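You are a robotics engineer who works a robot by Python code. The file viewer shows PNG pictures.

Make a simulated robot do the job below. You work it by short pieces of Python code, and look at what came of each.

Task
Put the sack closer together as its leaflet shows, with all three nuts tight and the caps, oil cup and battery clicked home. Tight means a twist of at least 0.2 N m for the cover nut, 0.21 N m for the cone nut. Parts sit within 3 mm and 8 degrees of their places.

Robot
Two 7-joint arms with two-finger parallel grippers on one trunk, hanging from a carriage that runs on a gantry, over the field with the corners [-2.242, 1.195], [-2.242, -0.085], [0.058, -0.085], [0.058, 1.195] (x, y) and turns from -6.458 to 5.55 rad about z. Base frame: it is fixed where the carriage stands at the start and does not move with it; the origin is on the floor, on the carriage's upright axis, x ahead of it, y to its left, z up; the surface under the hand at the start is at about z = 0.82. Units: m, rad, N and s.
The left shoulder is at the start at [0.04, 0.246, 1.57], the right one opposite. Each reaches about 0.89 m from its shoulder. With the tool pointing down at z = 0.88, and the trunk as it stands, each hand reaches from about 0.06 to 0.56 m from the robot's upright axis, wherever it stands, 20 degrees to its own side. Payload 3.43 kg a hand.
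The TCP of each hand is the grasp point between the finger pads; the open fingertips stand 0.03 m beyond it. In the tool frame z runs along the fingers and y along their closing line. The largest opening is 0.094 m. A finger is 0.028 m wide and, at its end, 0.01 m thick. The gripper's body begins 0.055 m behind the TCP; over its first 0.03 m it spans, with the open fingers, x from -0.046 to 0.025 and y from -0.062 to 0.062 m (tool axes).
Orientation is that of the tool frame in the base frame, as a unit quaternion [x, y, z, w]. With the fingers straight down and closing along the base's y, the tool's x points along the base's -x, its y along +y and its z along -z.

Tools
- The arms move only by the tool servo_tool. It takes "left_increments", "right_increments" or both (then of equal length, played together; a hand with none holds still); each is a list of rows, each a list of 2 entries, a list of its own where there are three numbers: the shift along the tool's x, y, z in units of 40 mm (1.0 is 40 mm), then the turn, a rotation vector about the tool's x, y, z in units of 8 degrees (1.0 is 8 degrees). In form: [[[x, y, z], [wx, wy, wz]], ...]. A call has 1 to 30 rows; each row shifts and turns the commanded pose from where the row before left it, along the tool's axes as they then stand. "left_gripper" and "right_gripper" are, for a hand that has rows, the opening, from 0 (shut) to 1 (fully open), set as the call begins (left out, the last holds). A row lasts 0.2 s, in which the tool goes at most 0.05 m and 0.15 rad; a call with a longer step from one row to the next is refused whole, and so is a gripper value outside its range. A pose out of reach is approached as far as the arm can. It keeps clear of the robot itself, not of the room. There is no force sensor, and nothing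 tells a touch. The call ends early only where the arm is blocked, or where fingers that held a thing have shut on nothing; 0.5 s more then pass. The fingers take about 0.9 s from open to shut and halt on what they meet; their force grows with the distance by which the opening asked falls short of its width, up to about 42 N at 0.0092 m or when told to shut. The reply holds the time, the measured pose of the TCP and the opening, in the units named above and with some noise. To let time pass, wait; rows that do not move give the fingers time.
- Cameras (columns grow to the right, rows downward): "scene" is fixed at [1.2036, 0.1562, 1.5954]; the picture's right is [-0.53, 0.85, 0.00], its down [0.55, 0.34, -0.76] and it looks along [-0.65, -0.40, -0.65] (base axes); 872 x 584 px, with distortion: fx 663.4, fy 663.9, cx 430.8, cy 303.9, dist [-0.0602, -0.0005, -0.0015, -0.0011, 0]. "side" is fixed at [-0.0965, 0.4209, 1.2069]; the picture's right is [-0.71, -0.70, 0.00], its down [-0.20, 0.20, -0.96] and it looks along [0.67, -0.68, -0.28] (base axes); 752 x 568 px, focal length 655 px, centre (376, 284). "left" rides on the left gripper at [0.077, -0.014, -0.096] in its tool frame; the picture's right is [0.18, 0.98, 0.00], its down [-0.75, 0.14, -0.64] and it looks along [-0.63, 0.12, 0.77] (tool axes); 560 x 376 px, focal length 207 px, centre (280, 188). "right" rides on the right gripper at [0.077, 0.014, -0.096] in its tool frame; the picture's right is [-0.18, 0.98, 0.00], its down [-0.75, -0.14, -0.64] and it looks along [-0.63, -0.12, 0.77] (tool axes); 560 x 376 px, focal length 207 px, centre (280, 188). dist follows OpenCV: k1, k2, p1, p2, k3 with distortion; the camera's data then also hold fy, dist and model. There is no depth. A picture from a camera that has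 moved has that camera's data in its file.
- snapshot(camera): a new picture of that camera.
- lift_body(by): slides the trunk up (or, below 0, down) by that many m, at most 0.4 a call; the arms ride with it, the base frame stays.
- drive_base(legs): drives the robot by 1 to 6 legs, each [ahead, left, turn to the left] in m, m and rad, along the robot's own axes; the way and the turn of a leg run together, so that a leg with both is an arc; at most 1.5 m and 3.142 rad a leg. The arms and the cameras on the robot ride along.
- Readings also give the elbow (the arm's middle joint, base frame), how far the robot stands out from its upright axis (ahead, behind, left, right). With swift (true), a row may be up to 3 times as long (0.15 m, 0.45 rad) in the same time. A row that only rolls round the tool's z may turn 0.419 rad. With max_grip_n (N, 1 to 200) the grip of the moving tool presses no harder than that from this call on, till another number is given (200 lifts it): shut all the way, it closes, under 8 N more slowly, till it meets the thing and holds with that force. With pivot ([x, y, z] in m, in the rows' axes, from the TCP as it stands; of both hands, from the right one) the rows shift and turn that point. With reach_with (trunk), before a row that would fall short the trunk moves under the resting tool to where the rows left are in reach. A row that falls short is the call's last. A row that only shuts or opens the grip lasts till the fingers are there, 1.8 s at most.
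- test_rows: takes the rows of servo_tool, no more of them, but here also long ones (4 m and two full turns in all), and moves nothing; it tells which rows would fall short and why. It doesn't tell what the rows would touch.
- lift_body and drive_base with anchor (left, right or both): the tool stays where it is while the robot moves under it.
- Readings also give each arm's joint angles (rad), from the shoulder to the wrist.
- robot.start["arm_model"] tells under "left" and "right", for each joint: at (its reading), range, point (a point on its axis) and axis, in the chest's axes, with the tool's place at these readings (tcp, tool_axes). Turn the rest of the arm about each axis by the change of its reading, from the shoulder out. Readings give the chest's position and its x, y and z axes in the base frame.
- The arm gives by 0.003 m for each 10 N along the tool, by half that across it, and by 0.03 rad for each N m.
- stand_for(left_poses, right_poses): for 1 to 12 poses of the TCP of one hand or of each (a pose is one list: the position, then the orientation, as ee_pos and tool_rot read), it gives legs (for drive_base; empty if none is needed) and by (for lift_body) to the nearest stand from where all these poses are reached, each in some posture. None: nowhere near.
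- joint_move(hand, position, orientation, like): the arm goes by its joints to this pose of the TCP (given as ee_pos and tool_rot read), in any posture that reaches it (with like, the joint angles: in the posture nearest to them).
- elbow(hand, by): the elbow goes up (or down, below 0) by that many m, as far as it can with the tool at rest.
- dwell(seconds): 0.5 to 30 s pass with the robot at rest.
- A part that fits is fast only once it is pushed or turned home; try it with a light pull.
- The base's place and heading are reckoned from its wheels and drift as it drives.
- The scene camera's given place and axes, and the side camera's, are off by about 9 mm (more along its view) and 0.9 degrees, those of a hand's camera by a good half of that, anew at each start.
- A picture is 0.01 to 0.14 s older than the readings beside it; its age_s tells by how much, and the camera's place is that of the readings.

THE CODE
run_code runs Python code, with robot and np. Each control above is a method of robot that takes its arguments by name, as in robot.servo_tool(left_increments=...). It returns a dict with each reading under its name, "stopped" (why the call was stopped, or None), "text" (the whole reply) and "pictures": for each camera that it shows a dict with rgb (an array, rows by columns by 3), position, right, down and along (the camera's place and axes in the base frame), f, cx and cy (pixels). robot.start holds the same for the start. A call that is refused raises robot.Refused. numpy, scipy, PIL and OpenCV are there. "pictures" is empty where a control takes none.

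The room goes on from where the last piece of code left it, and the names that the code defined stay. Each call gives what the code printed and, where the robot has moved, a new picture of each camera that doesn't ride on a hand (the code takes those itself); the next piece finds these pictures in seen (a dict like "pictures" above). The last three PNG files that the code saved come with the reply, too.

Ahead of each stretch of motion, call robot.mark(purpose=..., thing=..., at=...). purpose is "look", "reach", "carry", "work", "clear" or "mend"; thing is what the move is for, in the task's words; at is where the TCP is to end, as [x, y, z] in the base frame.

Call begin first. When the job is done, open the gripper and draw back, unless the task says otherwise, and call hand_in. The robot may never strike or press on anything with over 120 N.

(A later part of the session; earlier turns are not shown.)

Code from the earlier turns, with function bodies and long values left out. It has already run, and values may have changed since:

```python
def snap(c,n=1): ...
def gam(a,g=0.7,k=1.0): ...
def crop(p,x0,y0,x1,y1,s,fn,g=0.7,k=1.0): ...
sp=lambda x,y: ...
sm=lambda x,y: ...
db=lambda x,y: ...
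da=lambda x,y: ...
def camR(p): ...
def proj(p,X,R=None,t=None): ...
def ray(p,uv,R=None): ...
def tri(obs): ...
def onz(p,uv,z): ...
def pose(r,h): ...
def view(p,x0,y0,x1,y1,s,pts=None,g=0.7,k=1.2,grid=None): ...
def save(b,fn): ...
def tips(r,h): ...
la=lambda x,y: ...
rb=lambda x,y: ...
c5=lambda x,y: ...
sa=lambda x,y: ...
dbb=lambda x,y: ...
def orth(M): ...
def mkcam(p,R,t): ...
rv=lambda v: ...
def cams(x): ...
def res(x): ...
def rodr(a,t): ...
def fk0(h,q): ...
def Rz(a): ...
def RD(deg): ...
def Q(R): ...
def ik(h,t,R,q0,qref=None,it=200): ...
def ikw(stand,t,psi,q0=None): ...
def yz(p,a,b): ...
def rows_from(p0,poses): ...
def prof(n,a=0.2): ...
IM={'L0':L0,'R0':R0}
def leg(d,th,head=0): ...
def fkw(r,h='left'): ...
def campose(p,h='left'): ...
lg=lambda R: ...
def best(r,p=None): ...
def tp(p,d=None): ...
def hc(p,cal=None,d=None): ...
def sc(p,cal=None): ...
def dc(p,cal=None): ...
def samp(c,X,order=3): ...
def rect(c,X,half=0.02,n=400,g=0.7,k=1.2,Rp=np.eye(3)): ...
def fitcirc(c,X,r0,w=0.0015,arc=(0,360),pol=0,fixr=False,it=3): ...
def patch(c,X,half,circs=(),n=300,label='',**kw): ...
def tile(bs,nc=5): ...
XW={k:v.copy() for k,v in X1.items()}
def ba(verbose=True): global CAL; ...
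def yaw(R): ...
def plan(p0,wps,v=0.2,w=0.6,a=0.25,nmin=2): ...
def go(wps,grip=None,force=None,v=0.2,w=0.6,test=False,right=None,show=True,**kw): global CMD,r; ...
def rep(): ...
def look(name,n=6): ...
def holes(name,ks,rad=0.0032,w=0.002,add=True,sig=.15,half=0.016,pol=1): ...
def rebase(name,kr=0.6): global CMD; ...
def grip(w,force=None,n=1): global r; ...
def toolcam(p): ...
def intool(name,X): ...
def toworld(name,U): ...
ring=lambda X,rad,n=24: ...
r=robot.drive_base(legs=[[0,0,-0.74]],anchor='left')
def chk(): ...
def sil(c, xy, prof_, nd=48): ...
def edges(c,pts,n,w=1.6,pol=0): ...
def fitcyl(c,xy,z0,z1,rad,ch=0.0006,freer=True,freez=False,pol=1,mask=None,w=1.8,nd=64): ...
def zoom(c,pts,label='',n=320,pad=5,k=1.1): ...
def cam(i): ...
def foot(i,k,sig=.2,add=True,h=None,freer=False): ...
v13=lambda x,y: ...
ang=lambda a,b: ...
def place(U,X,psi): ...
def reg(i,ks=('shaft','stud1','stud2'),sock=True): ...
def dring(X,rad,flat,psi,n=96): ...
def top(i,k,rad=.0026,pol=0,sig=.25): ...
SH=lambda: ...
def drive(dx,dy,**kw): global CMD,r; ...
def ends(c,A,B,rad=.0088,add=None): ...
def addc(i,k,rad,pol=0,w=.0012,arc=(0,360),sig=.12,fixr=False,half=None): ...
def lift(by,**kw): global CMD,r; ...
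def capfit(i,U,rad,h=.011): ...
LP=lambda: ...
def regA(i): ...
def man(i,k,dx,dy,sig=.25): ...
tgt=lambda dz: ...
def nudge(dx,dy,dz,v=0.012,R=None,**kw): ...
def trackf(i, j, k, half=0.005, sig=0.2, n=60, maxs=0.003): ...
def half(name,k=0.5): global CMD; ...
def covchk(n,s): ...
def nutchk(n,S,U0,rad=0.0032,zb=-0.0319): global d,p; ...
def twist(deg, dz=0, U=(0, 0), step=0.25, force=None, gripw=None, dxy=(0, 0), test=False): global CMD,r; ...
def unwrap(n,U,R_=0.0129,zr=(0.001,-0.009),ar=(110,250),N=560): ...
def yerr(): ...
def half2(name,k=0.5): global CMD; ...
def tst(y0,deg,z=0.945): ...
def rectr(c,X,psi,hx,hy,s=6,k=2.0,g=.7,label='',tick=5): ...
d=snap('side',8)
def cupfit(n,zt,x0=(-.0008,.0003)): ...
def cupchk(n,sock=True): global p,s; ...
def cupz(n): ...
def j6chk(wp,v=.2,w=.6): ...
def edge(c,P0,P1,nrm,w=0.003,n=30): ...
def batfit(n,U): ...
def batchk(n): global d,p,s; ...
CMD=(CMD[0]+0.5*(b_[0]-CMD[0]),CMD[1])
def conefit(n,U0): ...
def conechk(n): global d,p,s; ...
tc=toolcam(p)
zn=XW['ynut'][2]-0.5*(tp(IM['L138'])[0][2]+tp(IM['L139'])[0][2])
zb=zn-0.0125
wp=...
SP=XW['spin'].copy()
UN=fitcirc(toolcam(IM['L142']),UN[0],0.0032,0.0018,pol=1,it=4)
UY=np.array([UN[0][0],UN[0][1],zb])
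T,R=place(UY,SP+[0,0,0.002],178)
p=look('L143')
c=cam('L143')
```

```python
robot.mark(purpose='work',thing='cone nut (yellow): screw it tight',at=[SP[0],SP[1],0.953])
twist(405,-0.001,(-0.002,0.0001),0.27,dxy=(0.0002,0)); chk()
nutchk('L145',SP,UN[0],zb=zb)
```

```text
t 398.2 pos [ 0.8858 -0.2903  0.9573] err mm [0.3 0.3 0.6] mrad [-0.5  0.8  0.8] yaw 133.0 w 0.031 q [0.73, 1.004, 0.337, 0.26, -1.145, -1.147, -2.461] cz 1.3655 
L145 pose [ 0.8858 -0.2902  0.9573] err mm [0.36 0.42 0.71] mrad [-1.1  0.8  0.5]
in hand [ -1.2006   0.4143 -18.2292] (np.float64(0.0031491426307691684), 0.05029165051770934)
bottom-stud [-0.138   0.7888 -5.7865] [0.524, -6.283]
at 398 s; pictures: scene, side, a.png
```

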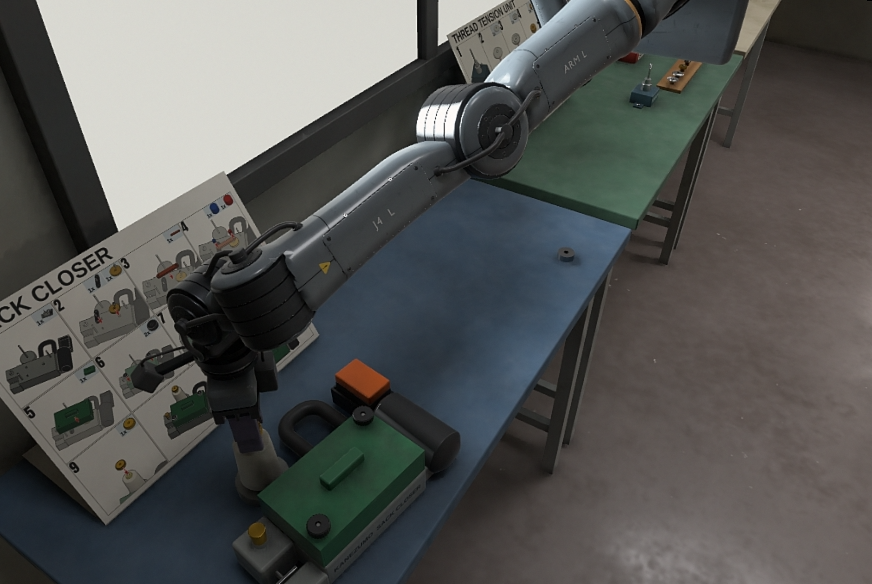

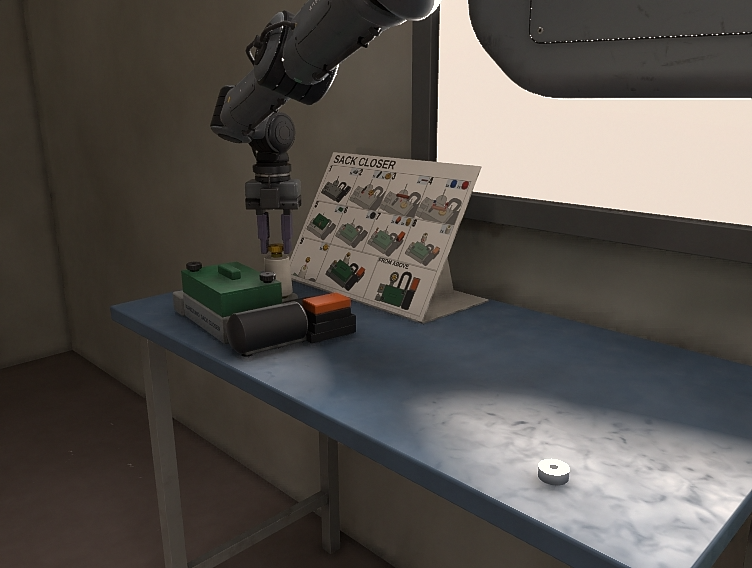

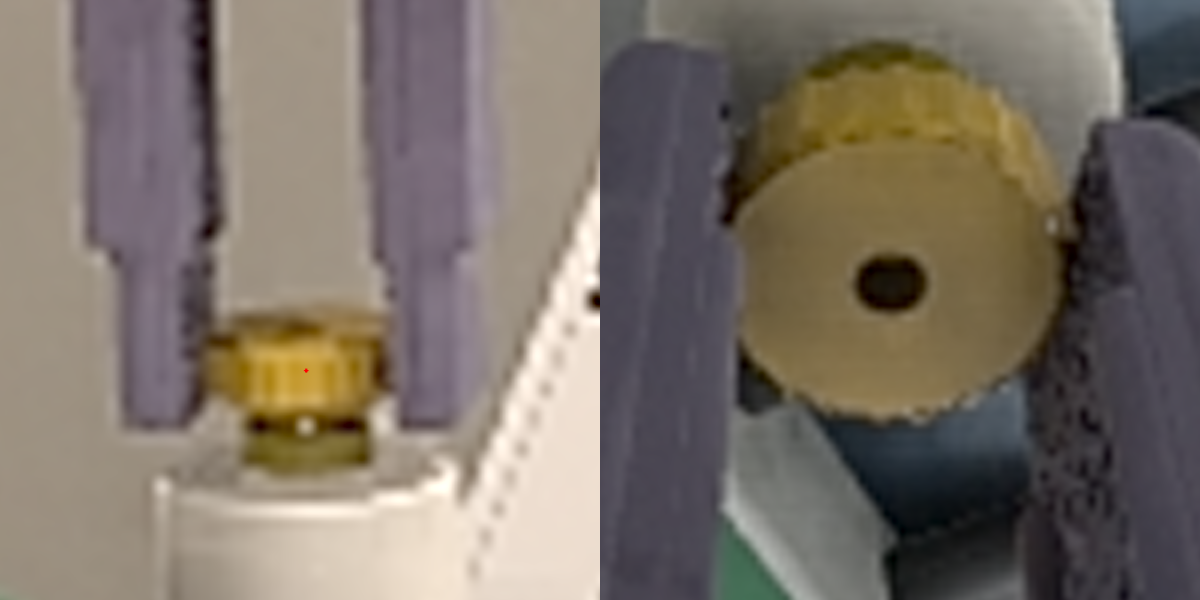

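```python
def ynz(n,zg):
    c=cam(n); X,rr_,e=fitcirc(c,[SP[0],SP[1],zg],0.0032,0.0018,pol=1,it=5); u=proj(c,X); a=onz(c,u,0.94); b=onz(c,u,0.93); dv=(a-b)[:2]
    k=np.dot(SP[:2]-b[:2],dv)/np.dot(dv,dv); print(n,'nut top z',round(0.93+0.01*k,4),'r',round(rr_*1e3,2),'tcp z',round(tp(IM[n])[0][2],4)); return 0.93+0.01*k
ynz('L144',.941); ynz('L145',.9395); DS=[d]
grip(0.042)
twist(-405,0.0005,(0,0),0.36,dxy=(SP[0]-0.0003-CMD[0][0],SP[1]-CMD[0][1])); chk()
grip(0,25)
look('L146'); ynz('L146',.9395)
twist(405,-0.0013,(0,0),0.27); chk()
nutchk('L147',SP,np.array([0,0,-0.018])); ynz('L147',.938); DS.append(d)
```

```text
L144 nut top z 0.9427 r 3.14 tcp z 0.9599
L145 nut top z 0.9405 r 3.14 tcp z 0.9573
t 398.7 pos [ 0.8859 -0.2903  0.9573] err mm [0.5 0.3 0.7] mrad [-0.5  0.5  1.5] yaw 133.1 w 0.042 q [0.73, 1.004, 0.337, 0.26, -1.143, -1.147, -2.461] cz 1.3656 
t 403.6 pos [ 0.8871 -0.2926  0.9573] err mm [ 0.6 -0.3  0.2] mrad [-2.  -1.4  3.2] yaw 178.2 w 0.042 q [0.74, 0.688, 0.691, 0.564, 0.953, -1.487, 2.613] cz 1.365 
t 404.5 pos [ 0.887  -0.2927  0.957 ] err mm [ 0.4 -0.3 -0.1] mrad [-2.3 -0.3  3.6] yaw 178.2 w 0.0305 q [0.74, 0.688, 0.693, 0.562, 0.951, -1.487, 2.615] cz 1.365 
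L146 pose [ 0.8867 -0.2921  0.9569] err mm [ 0.09  0.21 -0.24] mrad [-1.6 -0.3  3.7]
L146 nut top z 0.9404 r 3.17 tcp z 0.9569
t 410.5 pos [ 0.8874 -0.2927  0.9556] err mm [ 0.8 -0.4 -0.2] mrad [ 1.   1.5 -7.1] yaw 132.6 w 0.0304 q [0.744, 1.002, 0.326, 0.244, -1.117, -1.147, -2.494] cz 1.3655 
L147 pose [ 0.8874 -0.2923  0.9558] err mm [0.79 0.09 0.01] mrad [ 0.4  1.1 -7.3]
in hand [  0.8053   0.3519 -18.    ] (np.float64(0.0032097851511067), 0.06578441768380783)
bottom-stud [ 0.4522  0.1022 -8.4573] [0.524, -6.283]
L147 nut top z 0.9386 r 3.21 tcp z 0.9558
at 410 s; pictures: scene, side, a.png
```

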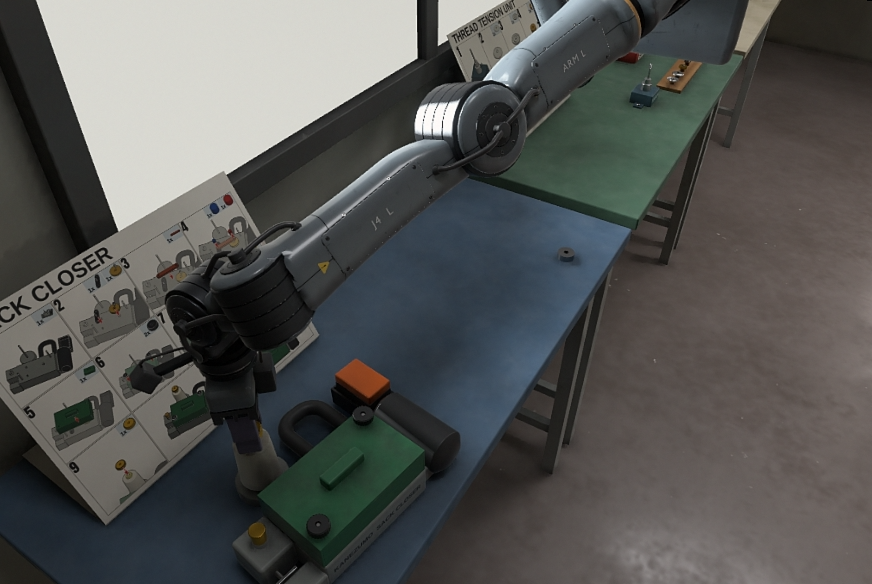

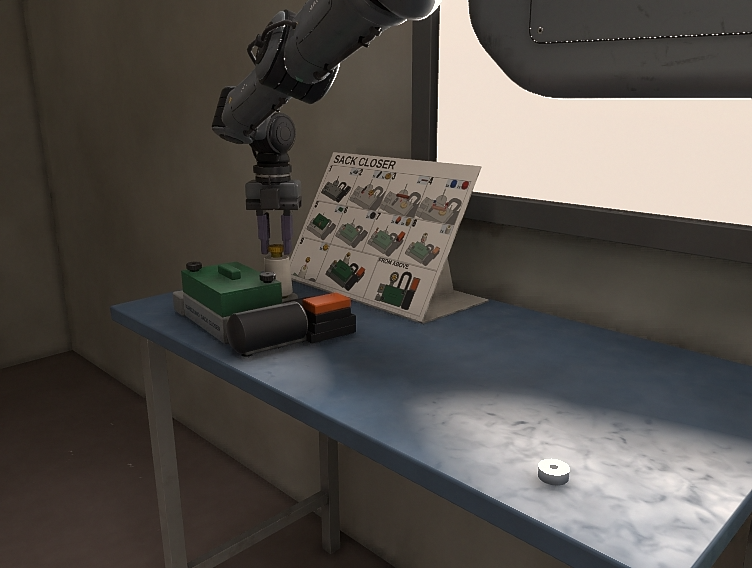

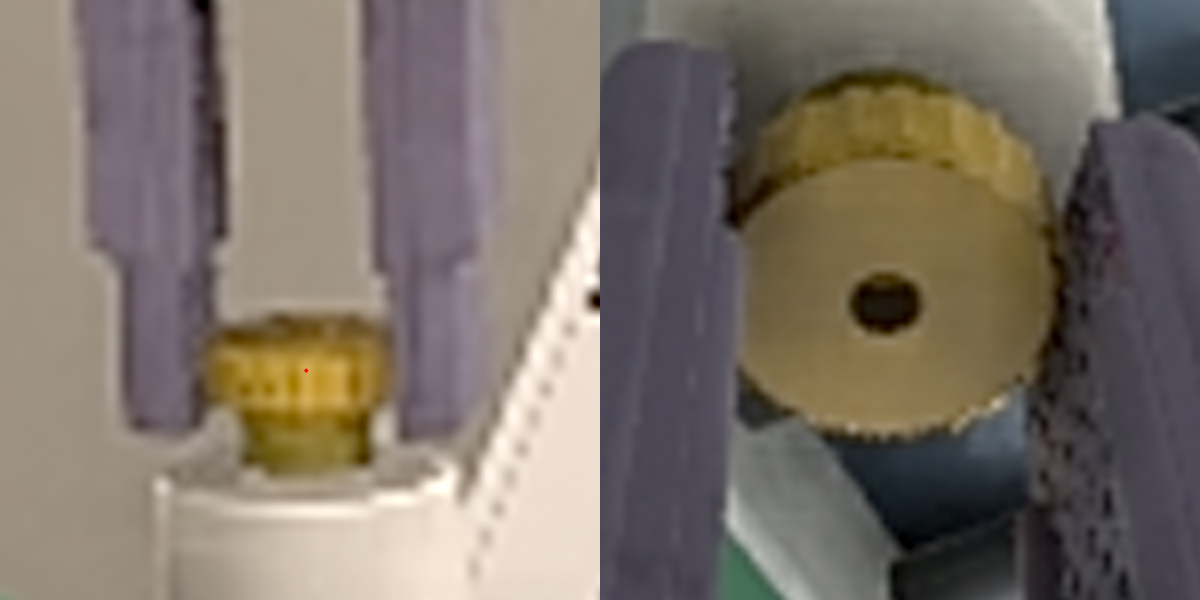

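```python
grip(0.042)
twist(-420,0.0005,(0,0),0.36); chk()
grip(0,25)
twist(420,-0.0017,(0,0),0.28); chk()
nutchk('L148',SP,np.array([0,0,-0.018])); ynz('L148',.937); DS.append(d)
```

```text
t 411.2 pos [ 0.8874 -0.2924  0.9573] err mm [ 0.8 -0.1  1.5] mrad [-0.7 -0.   0.6] yaw 133.0 w 0.0418 q [0.742, 1.004, 0.326, 0.25, -1.127, -1.147, -2.477] cz 1.3657 
t 416.1 pos [ 0.8863 -0.2923  0.957 ] err mm [-0.3 -0.   0.7] mrad [0.1 1.1 1.8] yaw -166.9 w 0.0418 q [0.801, 0.702, 0.71, 0.485, 1.021, -1.422, 2.793] cz 1.3658 
t 417.0 pos [ 0.8874 -0.2929  0.9569] err mm [ 0.8 -0.6  0.6] mrad [-0.6  1.8  2.3] yaw -166.9 w 0.0291 q [0.805, 0.703, 0.712, 0.48, 1.014, -1.417, 2.8] cz 1.3658 
t 422.9 pos [ 0.887  -0.2921  0.9555] err mm [0.4 0.3 0.8] mrad [ 2.4  2.7 -2.7] yaw 132.8 w 0.0286 q [0.714, 0.991, 0.382, 0.274, -1.112, -1.182, -2.499] cz 1.366 
L148 pose [ 0.8872 -0.2916  0.9551] err mm [0.65 0.72 0.48] mrad [ 2.5  2.  -3.1]
in hand [ -0.2182   0.198  -18.    ] (np.float64(0.0031971527939900096), 0.051763837928453516)
bottom-stud [ 0.2897  0.7987 -9.1914] [0.524, -6.283]
L148 nut top z 0.9371 r 3.2 tcp z 0.9551
at 423 s; pictures: scene, side, a.png
```

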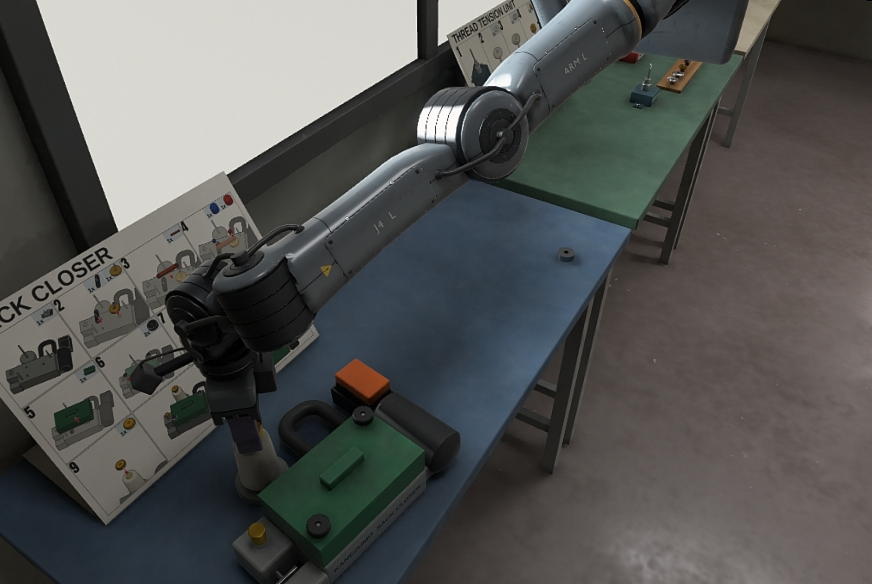

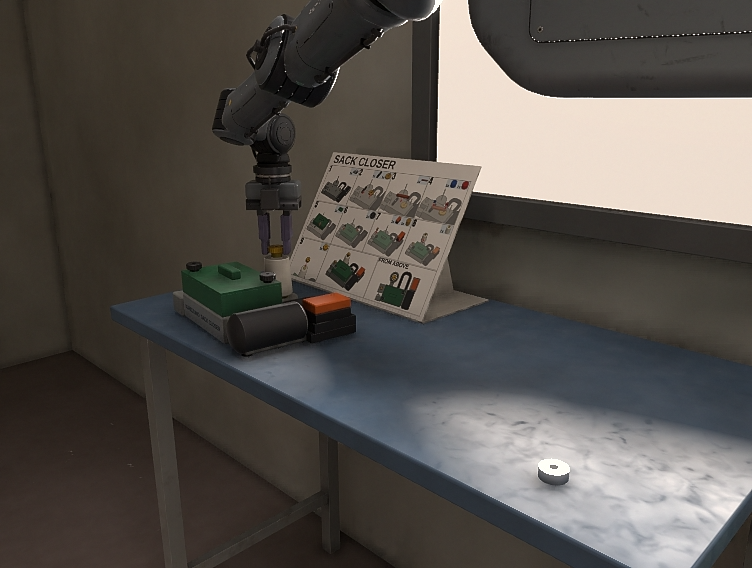

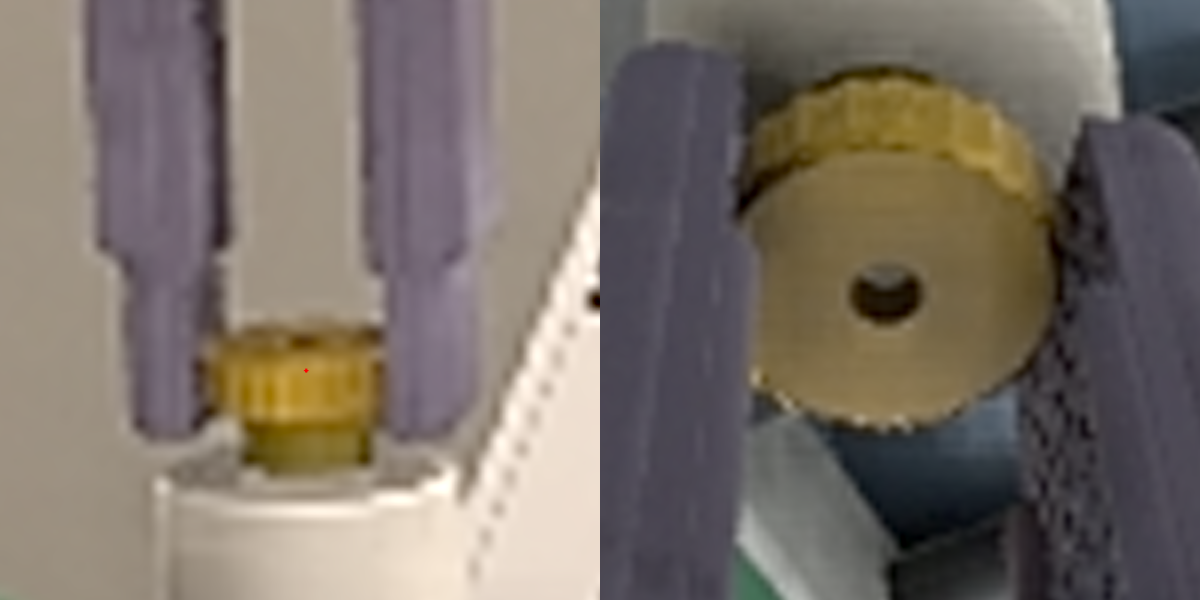

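```python
grip(0.041)
twist(-405,0.0,(0,0),0.36); chk()
grip(0,25); w0=r['left_grip_width']; tot=1230
for st in (225,90,90):
    twist(st,-0.0014*st/360,(0,0),0.25); chk(); tot+=st; print(tot,yerr())
    if yerr()>6 or r['left_grip_width']>w0+0.0005: break
nutchk('L149',SP,np.array([0,0,-0.018])); ynz('L149',.936); DS.append(d)
```

```text
t 423.7 pos [ 0.8861 -0.2918  0.9536] err mm [-0.4  0.5 -1. ] mrad [ 3.2  2.5 -7.1] yaw 132.6 w 0.041 q [0.714, 0.99, 0.382, 0.271, -1.105, -1.18, -2.51] cz 1.3659 
t 428.6 pos [ 0.8884 -0.2926  0.955 ] err mm [ 1.9 -0.2  0.4] mrad [-3.6  1.1  4.9] yaw 178.3 w 0.041 q [0.754, 0.693, 0.703, 0.538, 0.944, -1.466, 2.615] cz 1.3652 
t 429.5 pos [ 0.8885 -0.2926  0.955 ] err mm [ 1.9 -0.2  0.4] mrad [-2.3 -0.3 -1.3] yaw 177.9 w 0.029 q [0.754, 0.693, 0.702, 0.538, 0.942, -1.466, 2.611] cz 1.3652 
t 433.7 pos [ 0.8866 -0.2917  0.9534] err mm [ 0.1  0.6 -0.3] mrad [1.6 1.7 8.3] yaw -46.5 w 0.029 q [0.511, 0.763, 0.885, 0.679, -0.761, -1.569, 0.239] cz 1.3655 
1455 8.294302024818489
L149 pose [ 0.8864 -0.2916  0.9535] err mm [-0.22  0.71 -0.25] mrad [0.8 1.8 8.2]
in hand [  1.5363   0.3914 -18.    ] (np.float64(0.00323415617679144), 0.0786549445059892)
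bottom-stud [ -0.5749   0.7351 -10.795 ] [3.665, -4.538]
L149 nut top z 0.9365 r 3.22 tcp z 0.9535
at 434 s; pictures: scene, side, a.png
```

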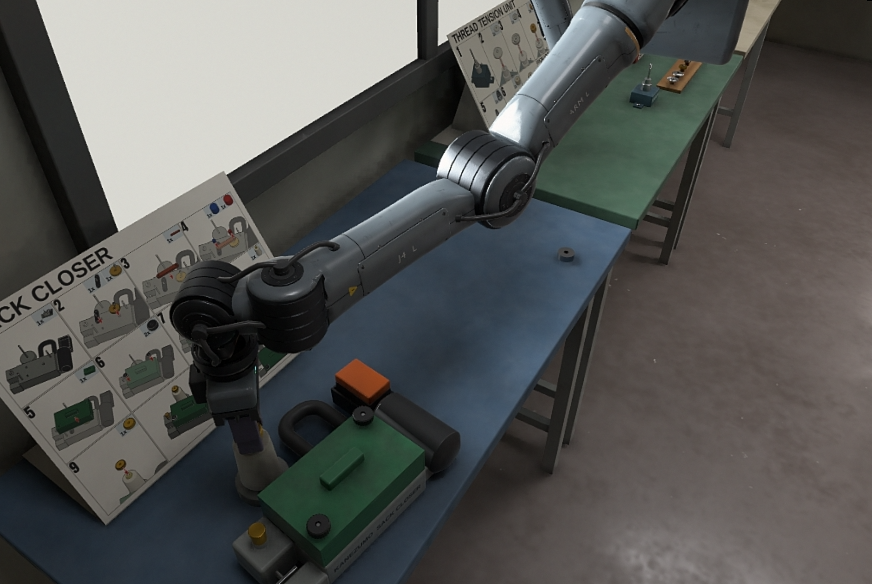

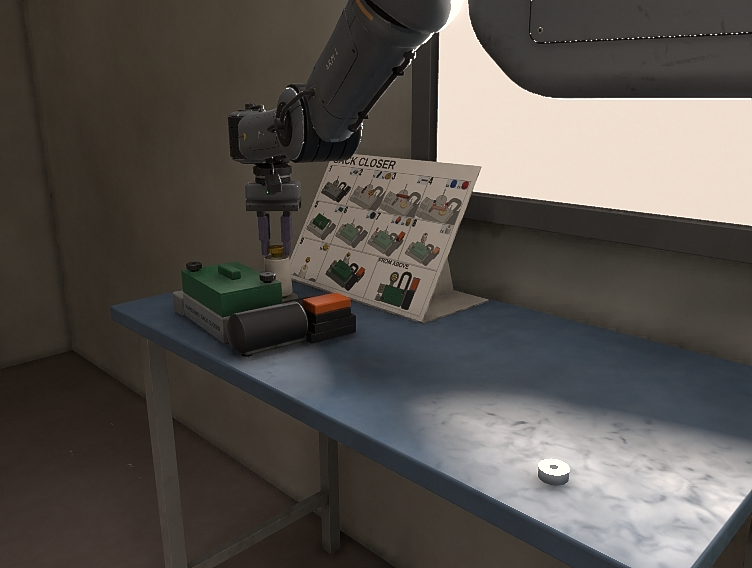

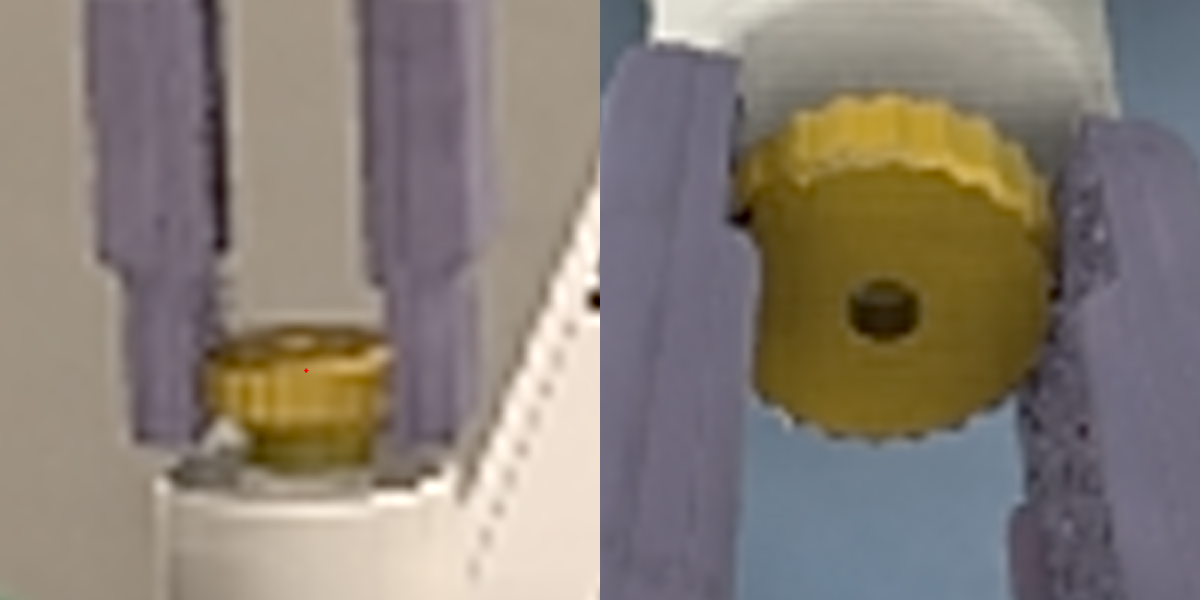

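```python
twist(15,0,(0.0006,0),0.06); print(yerr())
nutchk('L150',SP,np.array([0.001,0,-0.018])); ynz('L150',.936); DS.append(d)
u=proj(dc(d),SP)
save(np.hstack([view(x,int(u[0])-20,int(u[1])-10,int(u[0])+20,int(u[1])+58,7,k=1.8) for x in DS]),'b.png')
```

```text
t 435.3 pos [ 0.8869 -0.2921  0.9533] err mm [ 0.2  0.2 -0.4] mrad [ 4.8  3.9 11.7] yaw -61.3 w 0.0292 q [0.529, 0.801, 0.846, 0.614, -0.846, -1.531, 0.07] cz 1.3656 
11.73169225665683
L150 pose [ 0.8867 -0.2923  0.953 ] err mm [ 0.03 -0.05 -0.75] mrad [ 4.7  3.9 12.6]
in hand [  1.3639   0.3779 -18.    ] (np.float64(0.003218020881227214), 0.0599718215566023)
bottom-stud [  0.2153  -0.6836 -11.297 ] [3.316, -4.712]
L150 nut top z 0.9366 r 3.18 tcp z 0.953
at 435 s; pictures: scene, side, a.png, b.png
```

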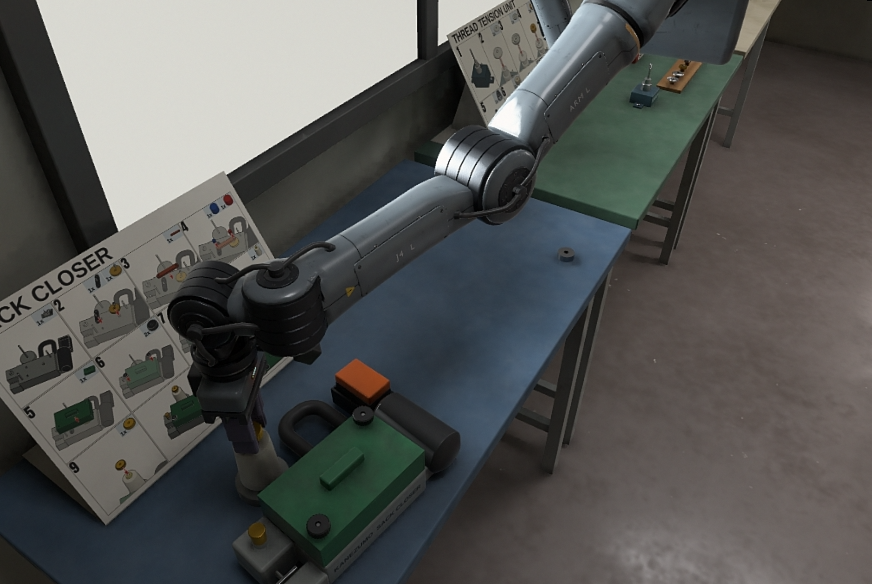

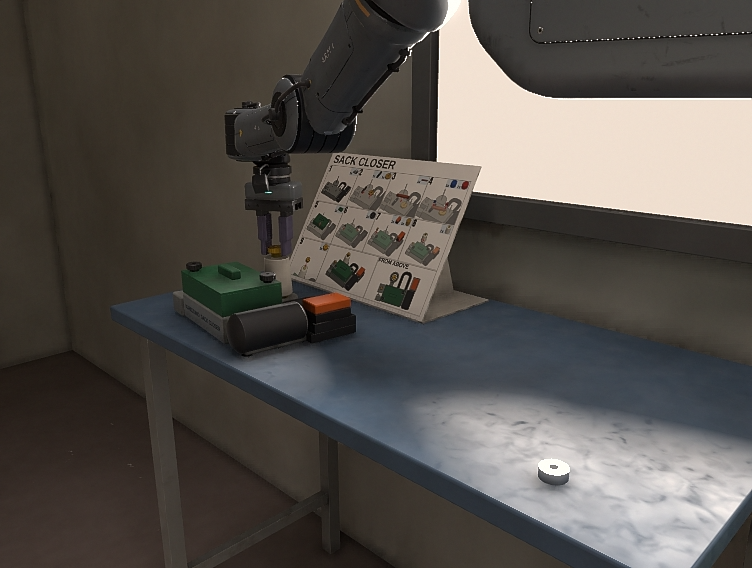

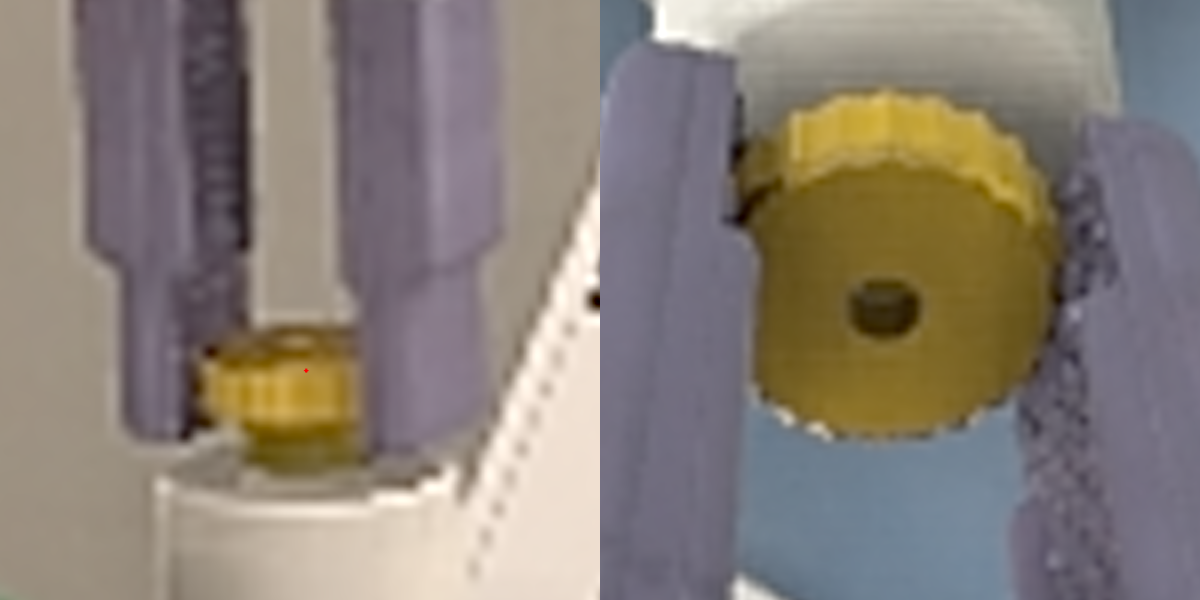

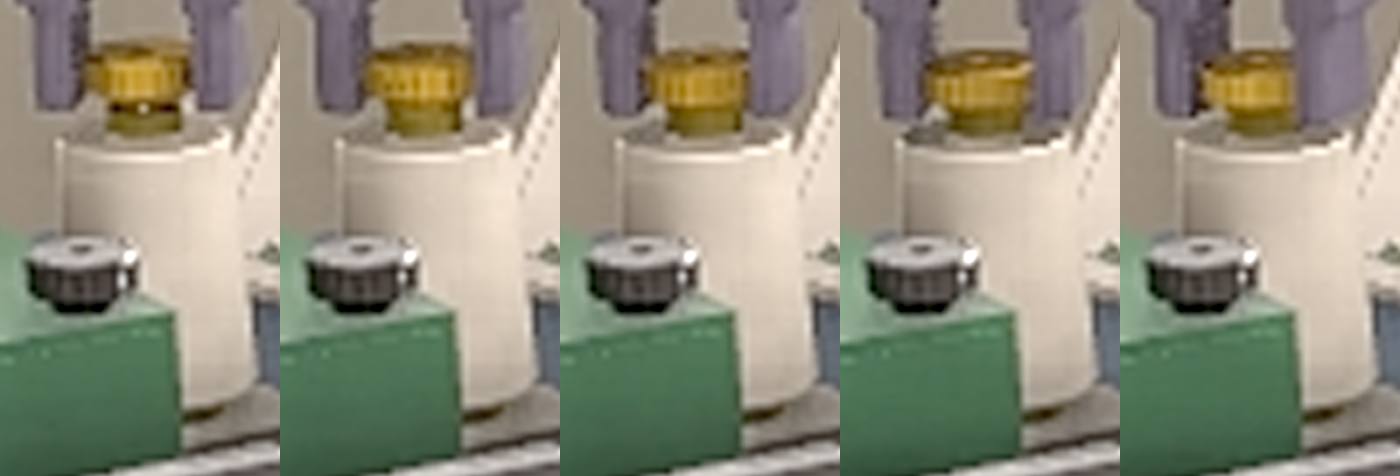

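```python
twist(20,0,(0.0006,0),0.06); print(yerr())
nutchk('L151',SP,np.array([0.001,0,-0.018])); ynz('L151',.936)
```

```text
t 437.2 pos [ 0.8869 -0.2925  0.953 ] err mm [ 0.  -0.3 -0.7] mrad [-0.8 -1.2  9. ] yaw -81.5 w 0.0305 q [0.546, 0.845, 0.785, 0.545, -0.948, -1.466, -0.171] cz 1.3655 
9.029756025904982
L151 pose [ 0.8866 -0.2925  0.9528] err mm [-0.27 -0.29 -0.9 ] mrad [-0.4 -0.6 10. ]
in hand [  1.3446   0.4786 -18.    ] (np.float64(0.003241597616355334), 0.06990907458980944)
bottom-stud [ -0.0743  -1.132  -11.4448] [2.967, -5.061]
L151 nut top z 0.9369 r 3.21 tcp z 0.9528
at 437 s; pictures: scene, side, a.png
```

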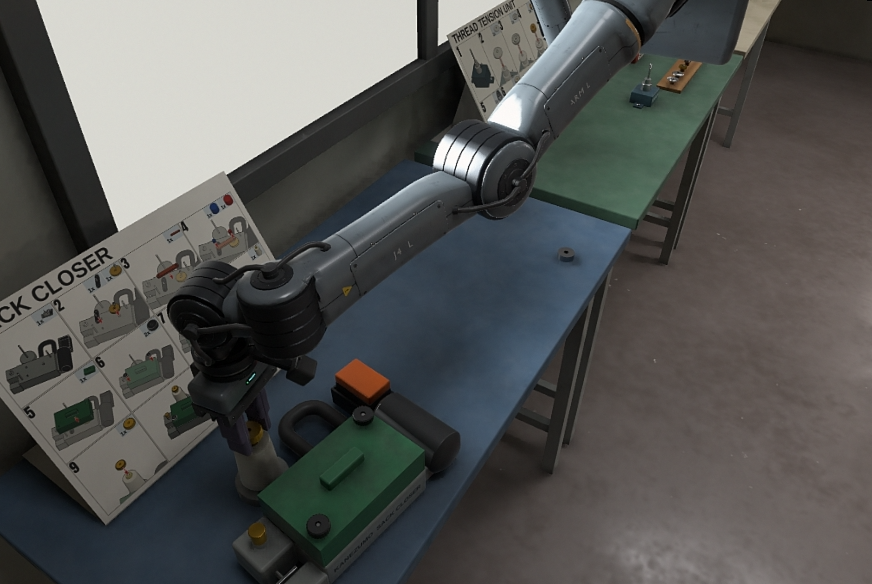

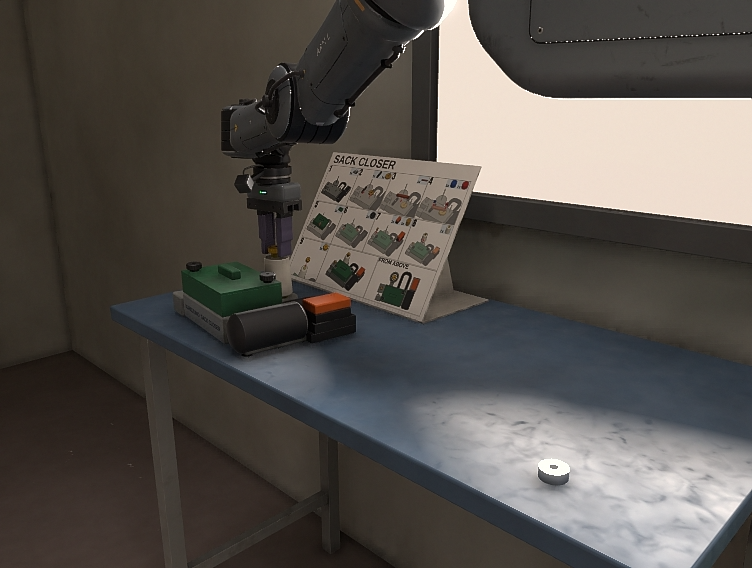

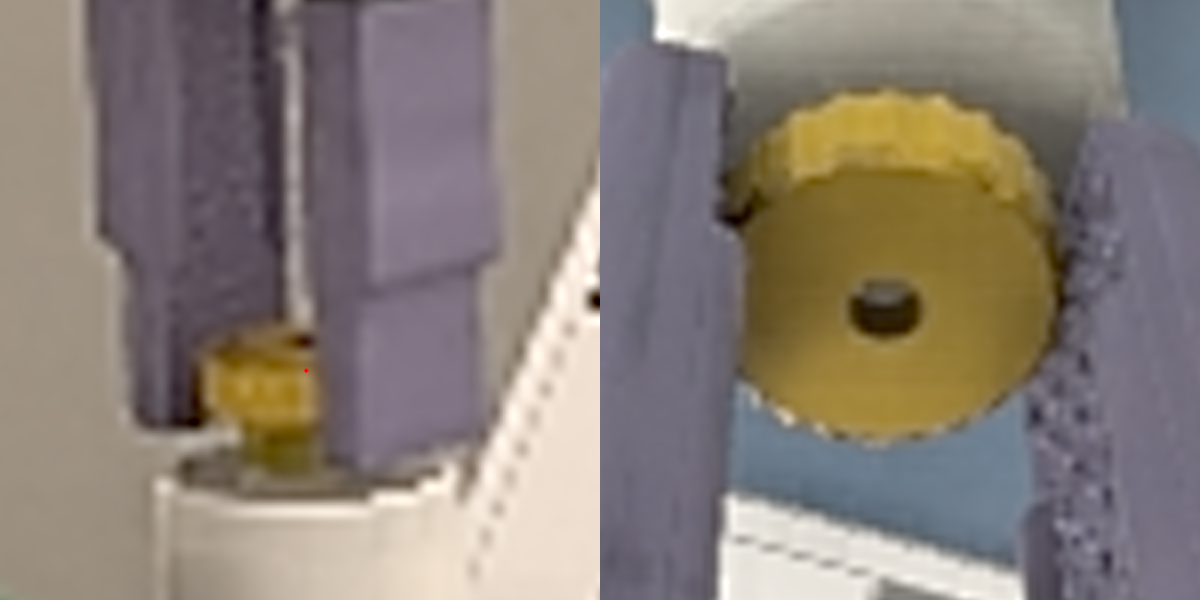

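```python
robot.mark(purpose='clear',thing='cone nut (yellow)',at=[SP[0],SP[1],1.15])
grip(0.08,200); print(yerr())
lift(0.20)
p=look('L152'); s=snap('scene',8); d=snap('side',8); cs=sc(s)
save(view(s,210,340,490,584,4,k=1.5,pts=[proj(cs,XW[k]) for k in ('stud1','stud2','bay2')]),'a.png')
save(view(d,160,230,380,370,5,k=1.5),'b.png')
save(view(p,120,0,420,200,4,pts=[proj(cam('L152'),XW[k]) for k in ('stud1','stud2','bay2')]),'c.png')
print(fitcirc(cs,XW['gray'],.004,.002,pol=1,it=4)[0],XW['gray'])
```

```text
t 438.4 pos [ 0.8879 -0.292   0.9525] err mm [ 1.   0.2 -1.3] mrad [0.4 0.1 2.6] yaw -81.8 w 0.0795 q [0.548, 0.85, 0.78, 0.536, -0.942, -1.461, -0.185] cz 1.3655 
2.633293759565274
t 441.4 pos [ 0.8862 -0.2907  1.1511] err mm [0. 0. 0.] mrad [0. 0. 0.] yaw -81.9 w 0.0795 q [0.546, 0.846, 0.782, 0.539, -0.935, -1.463, -0.192] cz 1.5656 

L152 pose [ 0.8866 -0.291   1.1513] err mm [ 0.4  -0.3   0.29] mrad [ 0.6 -0.5 -0.3]
[ 0.2083 -0.1443  0.8309] [ 0.2081 -0.1441  0.8309]
at 441 s; pictures: scene, side, a.png, b.png, c.png
```

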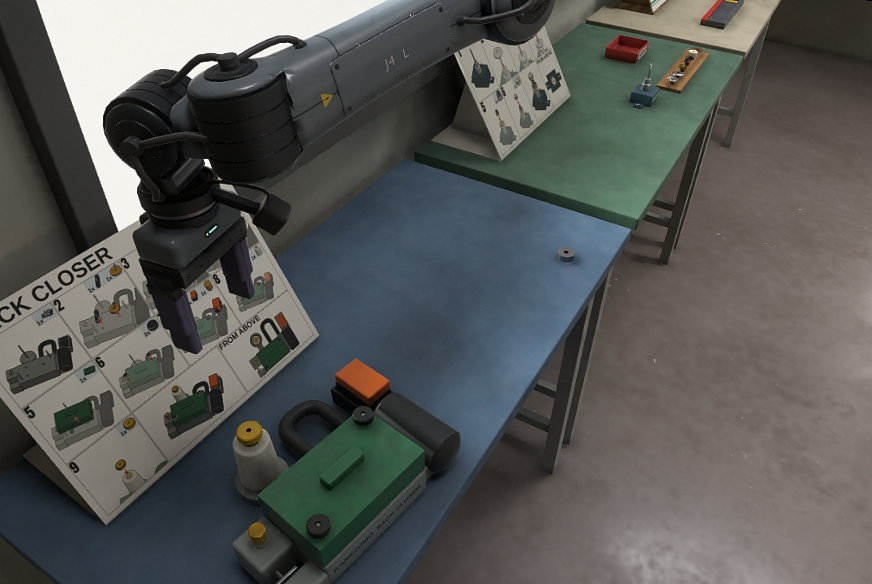

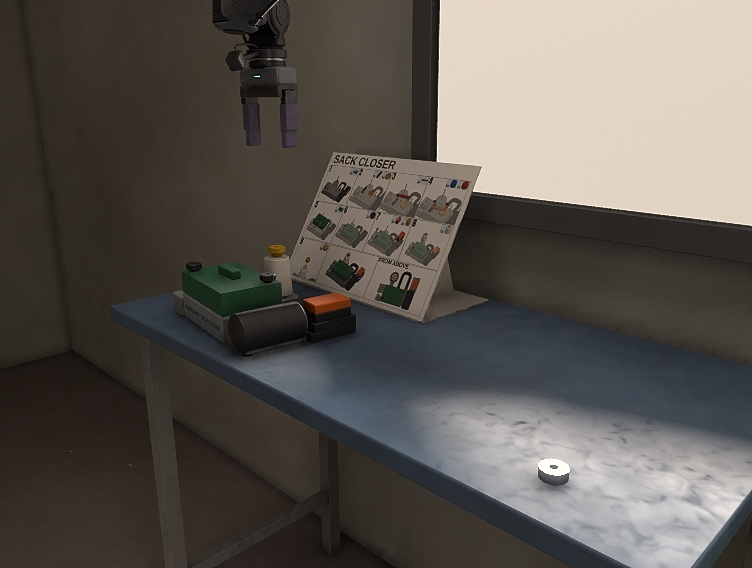

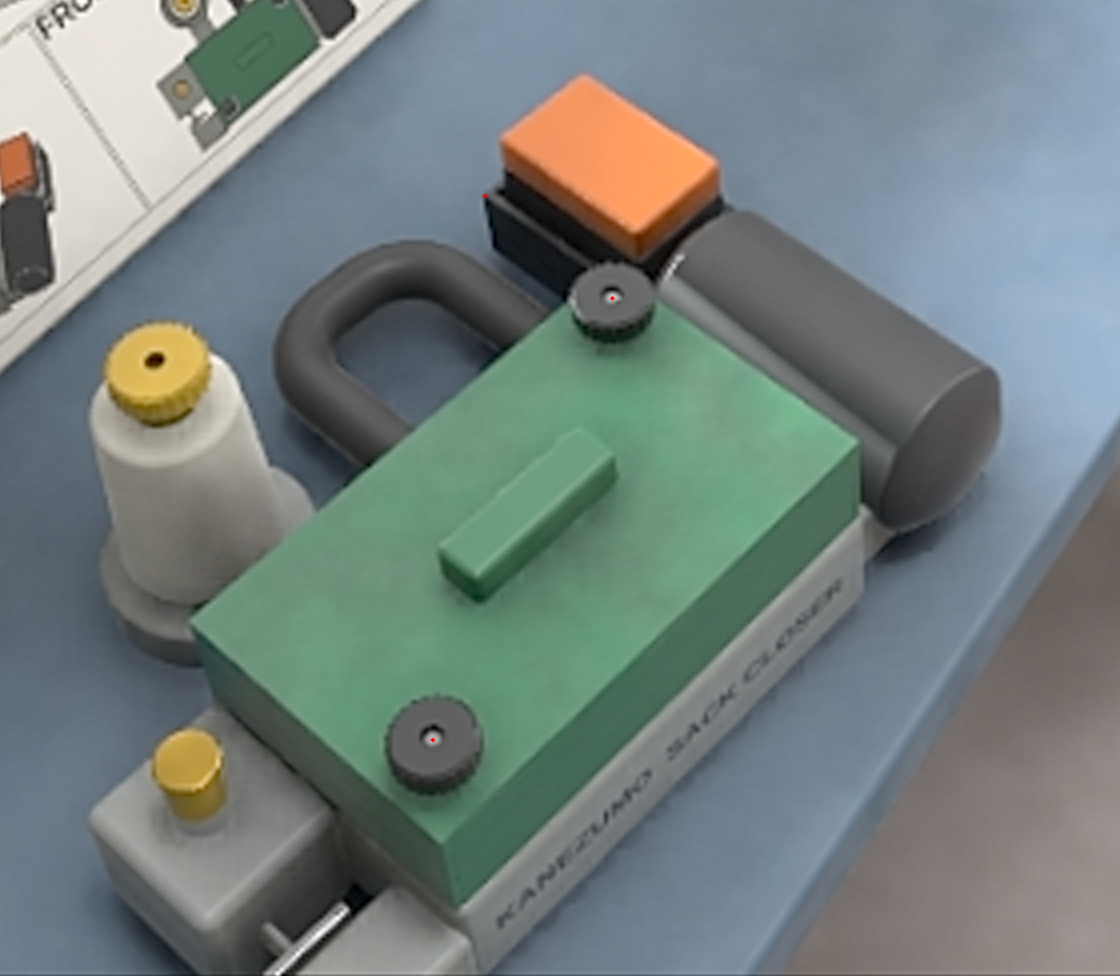

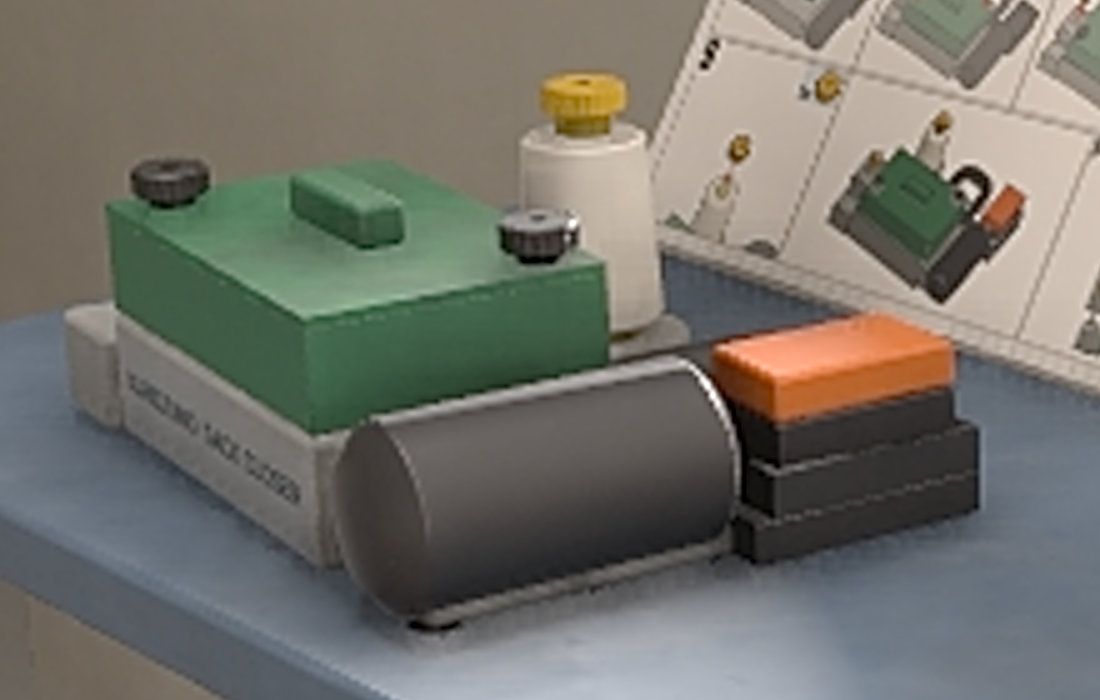

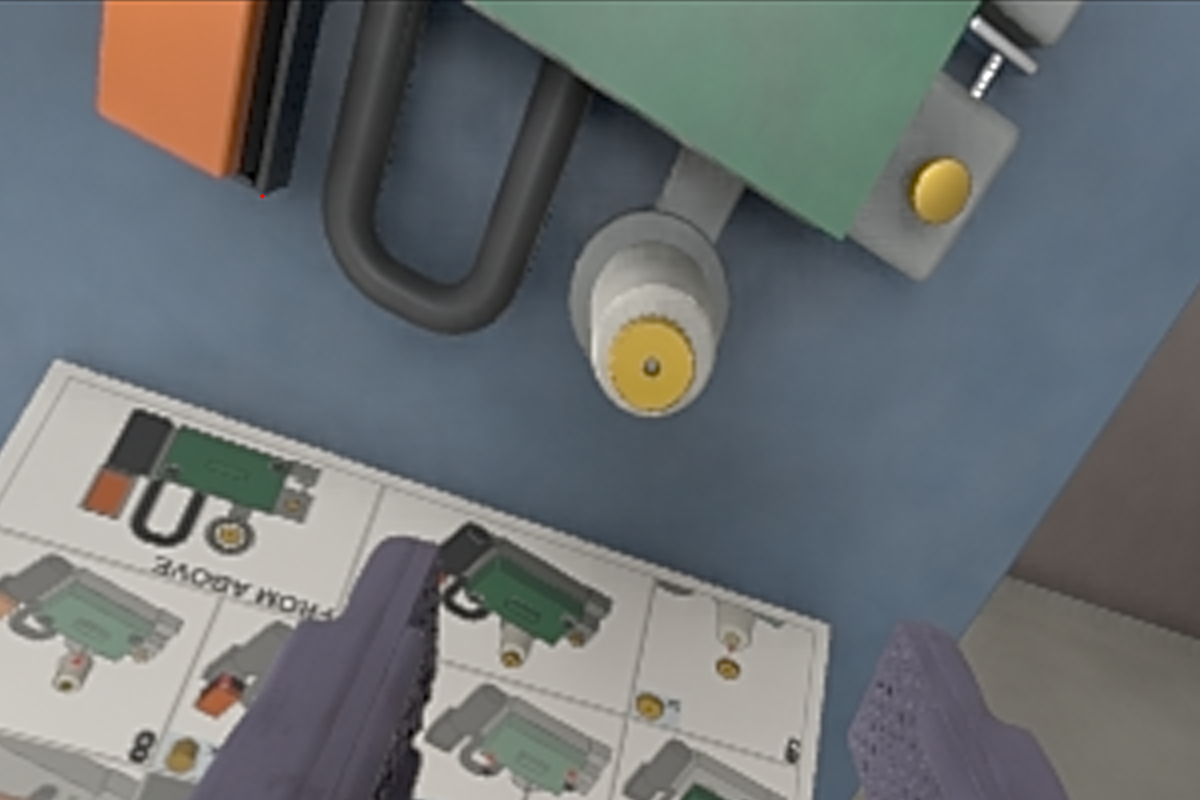

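Request:
hand_in()

```text
Handed in.
```

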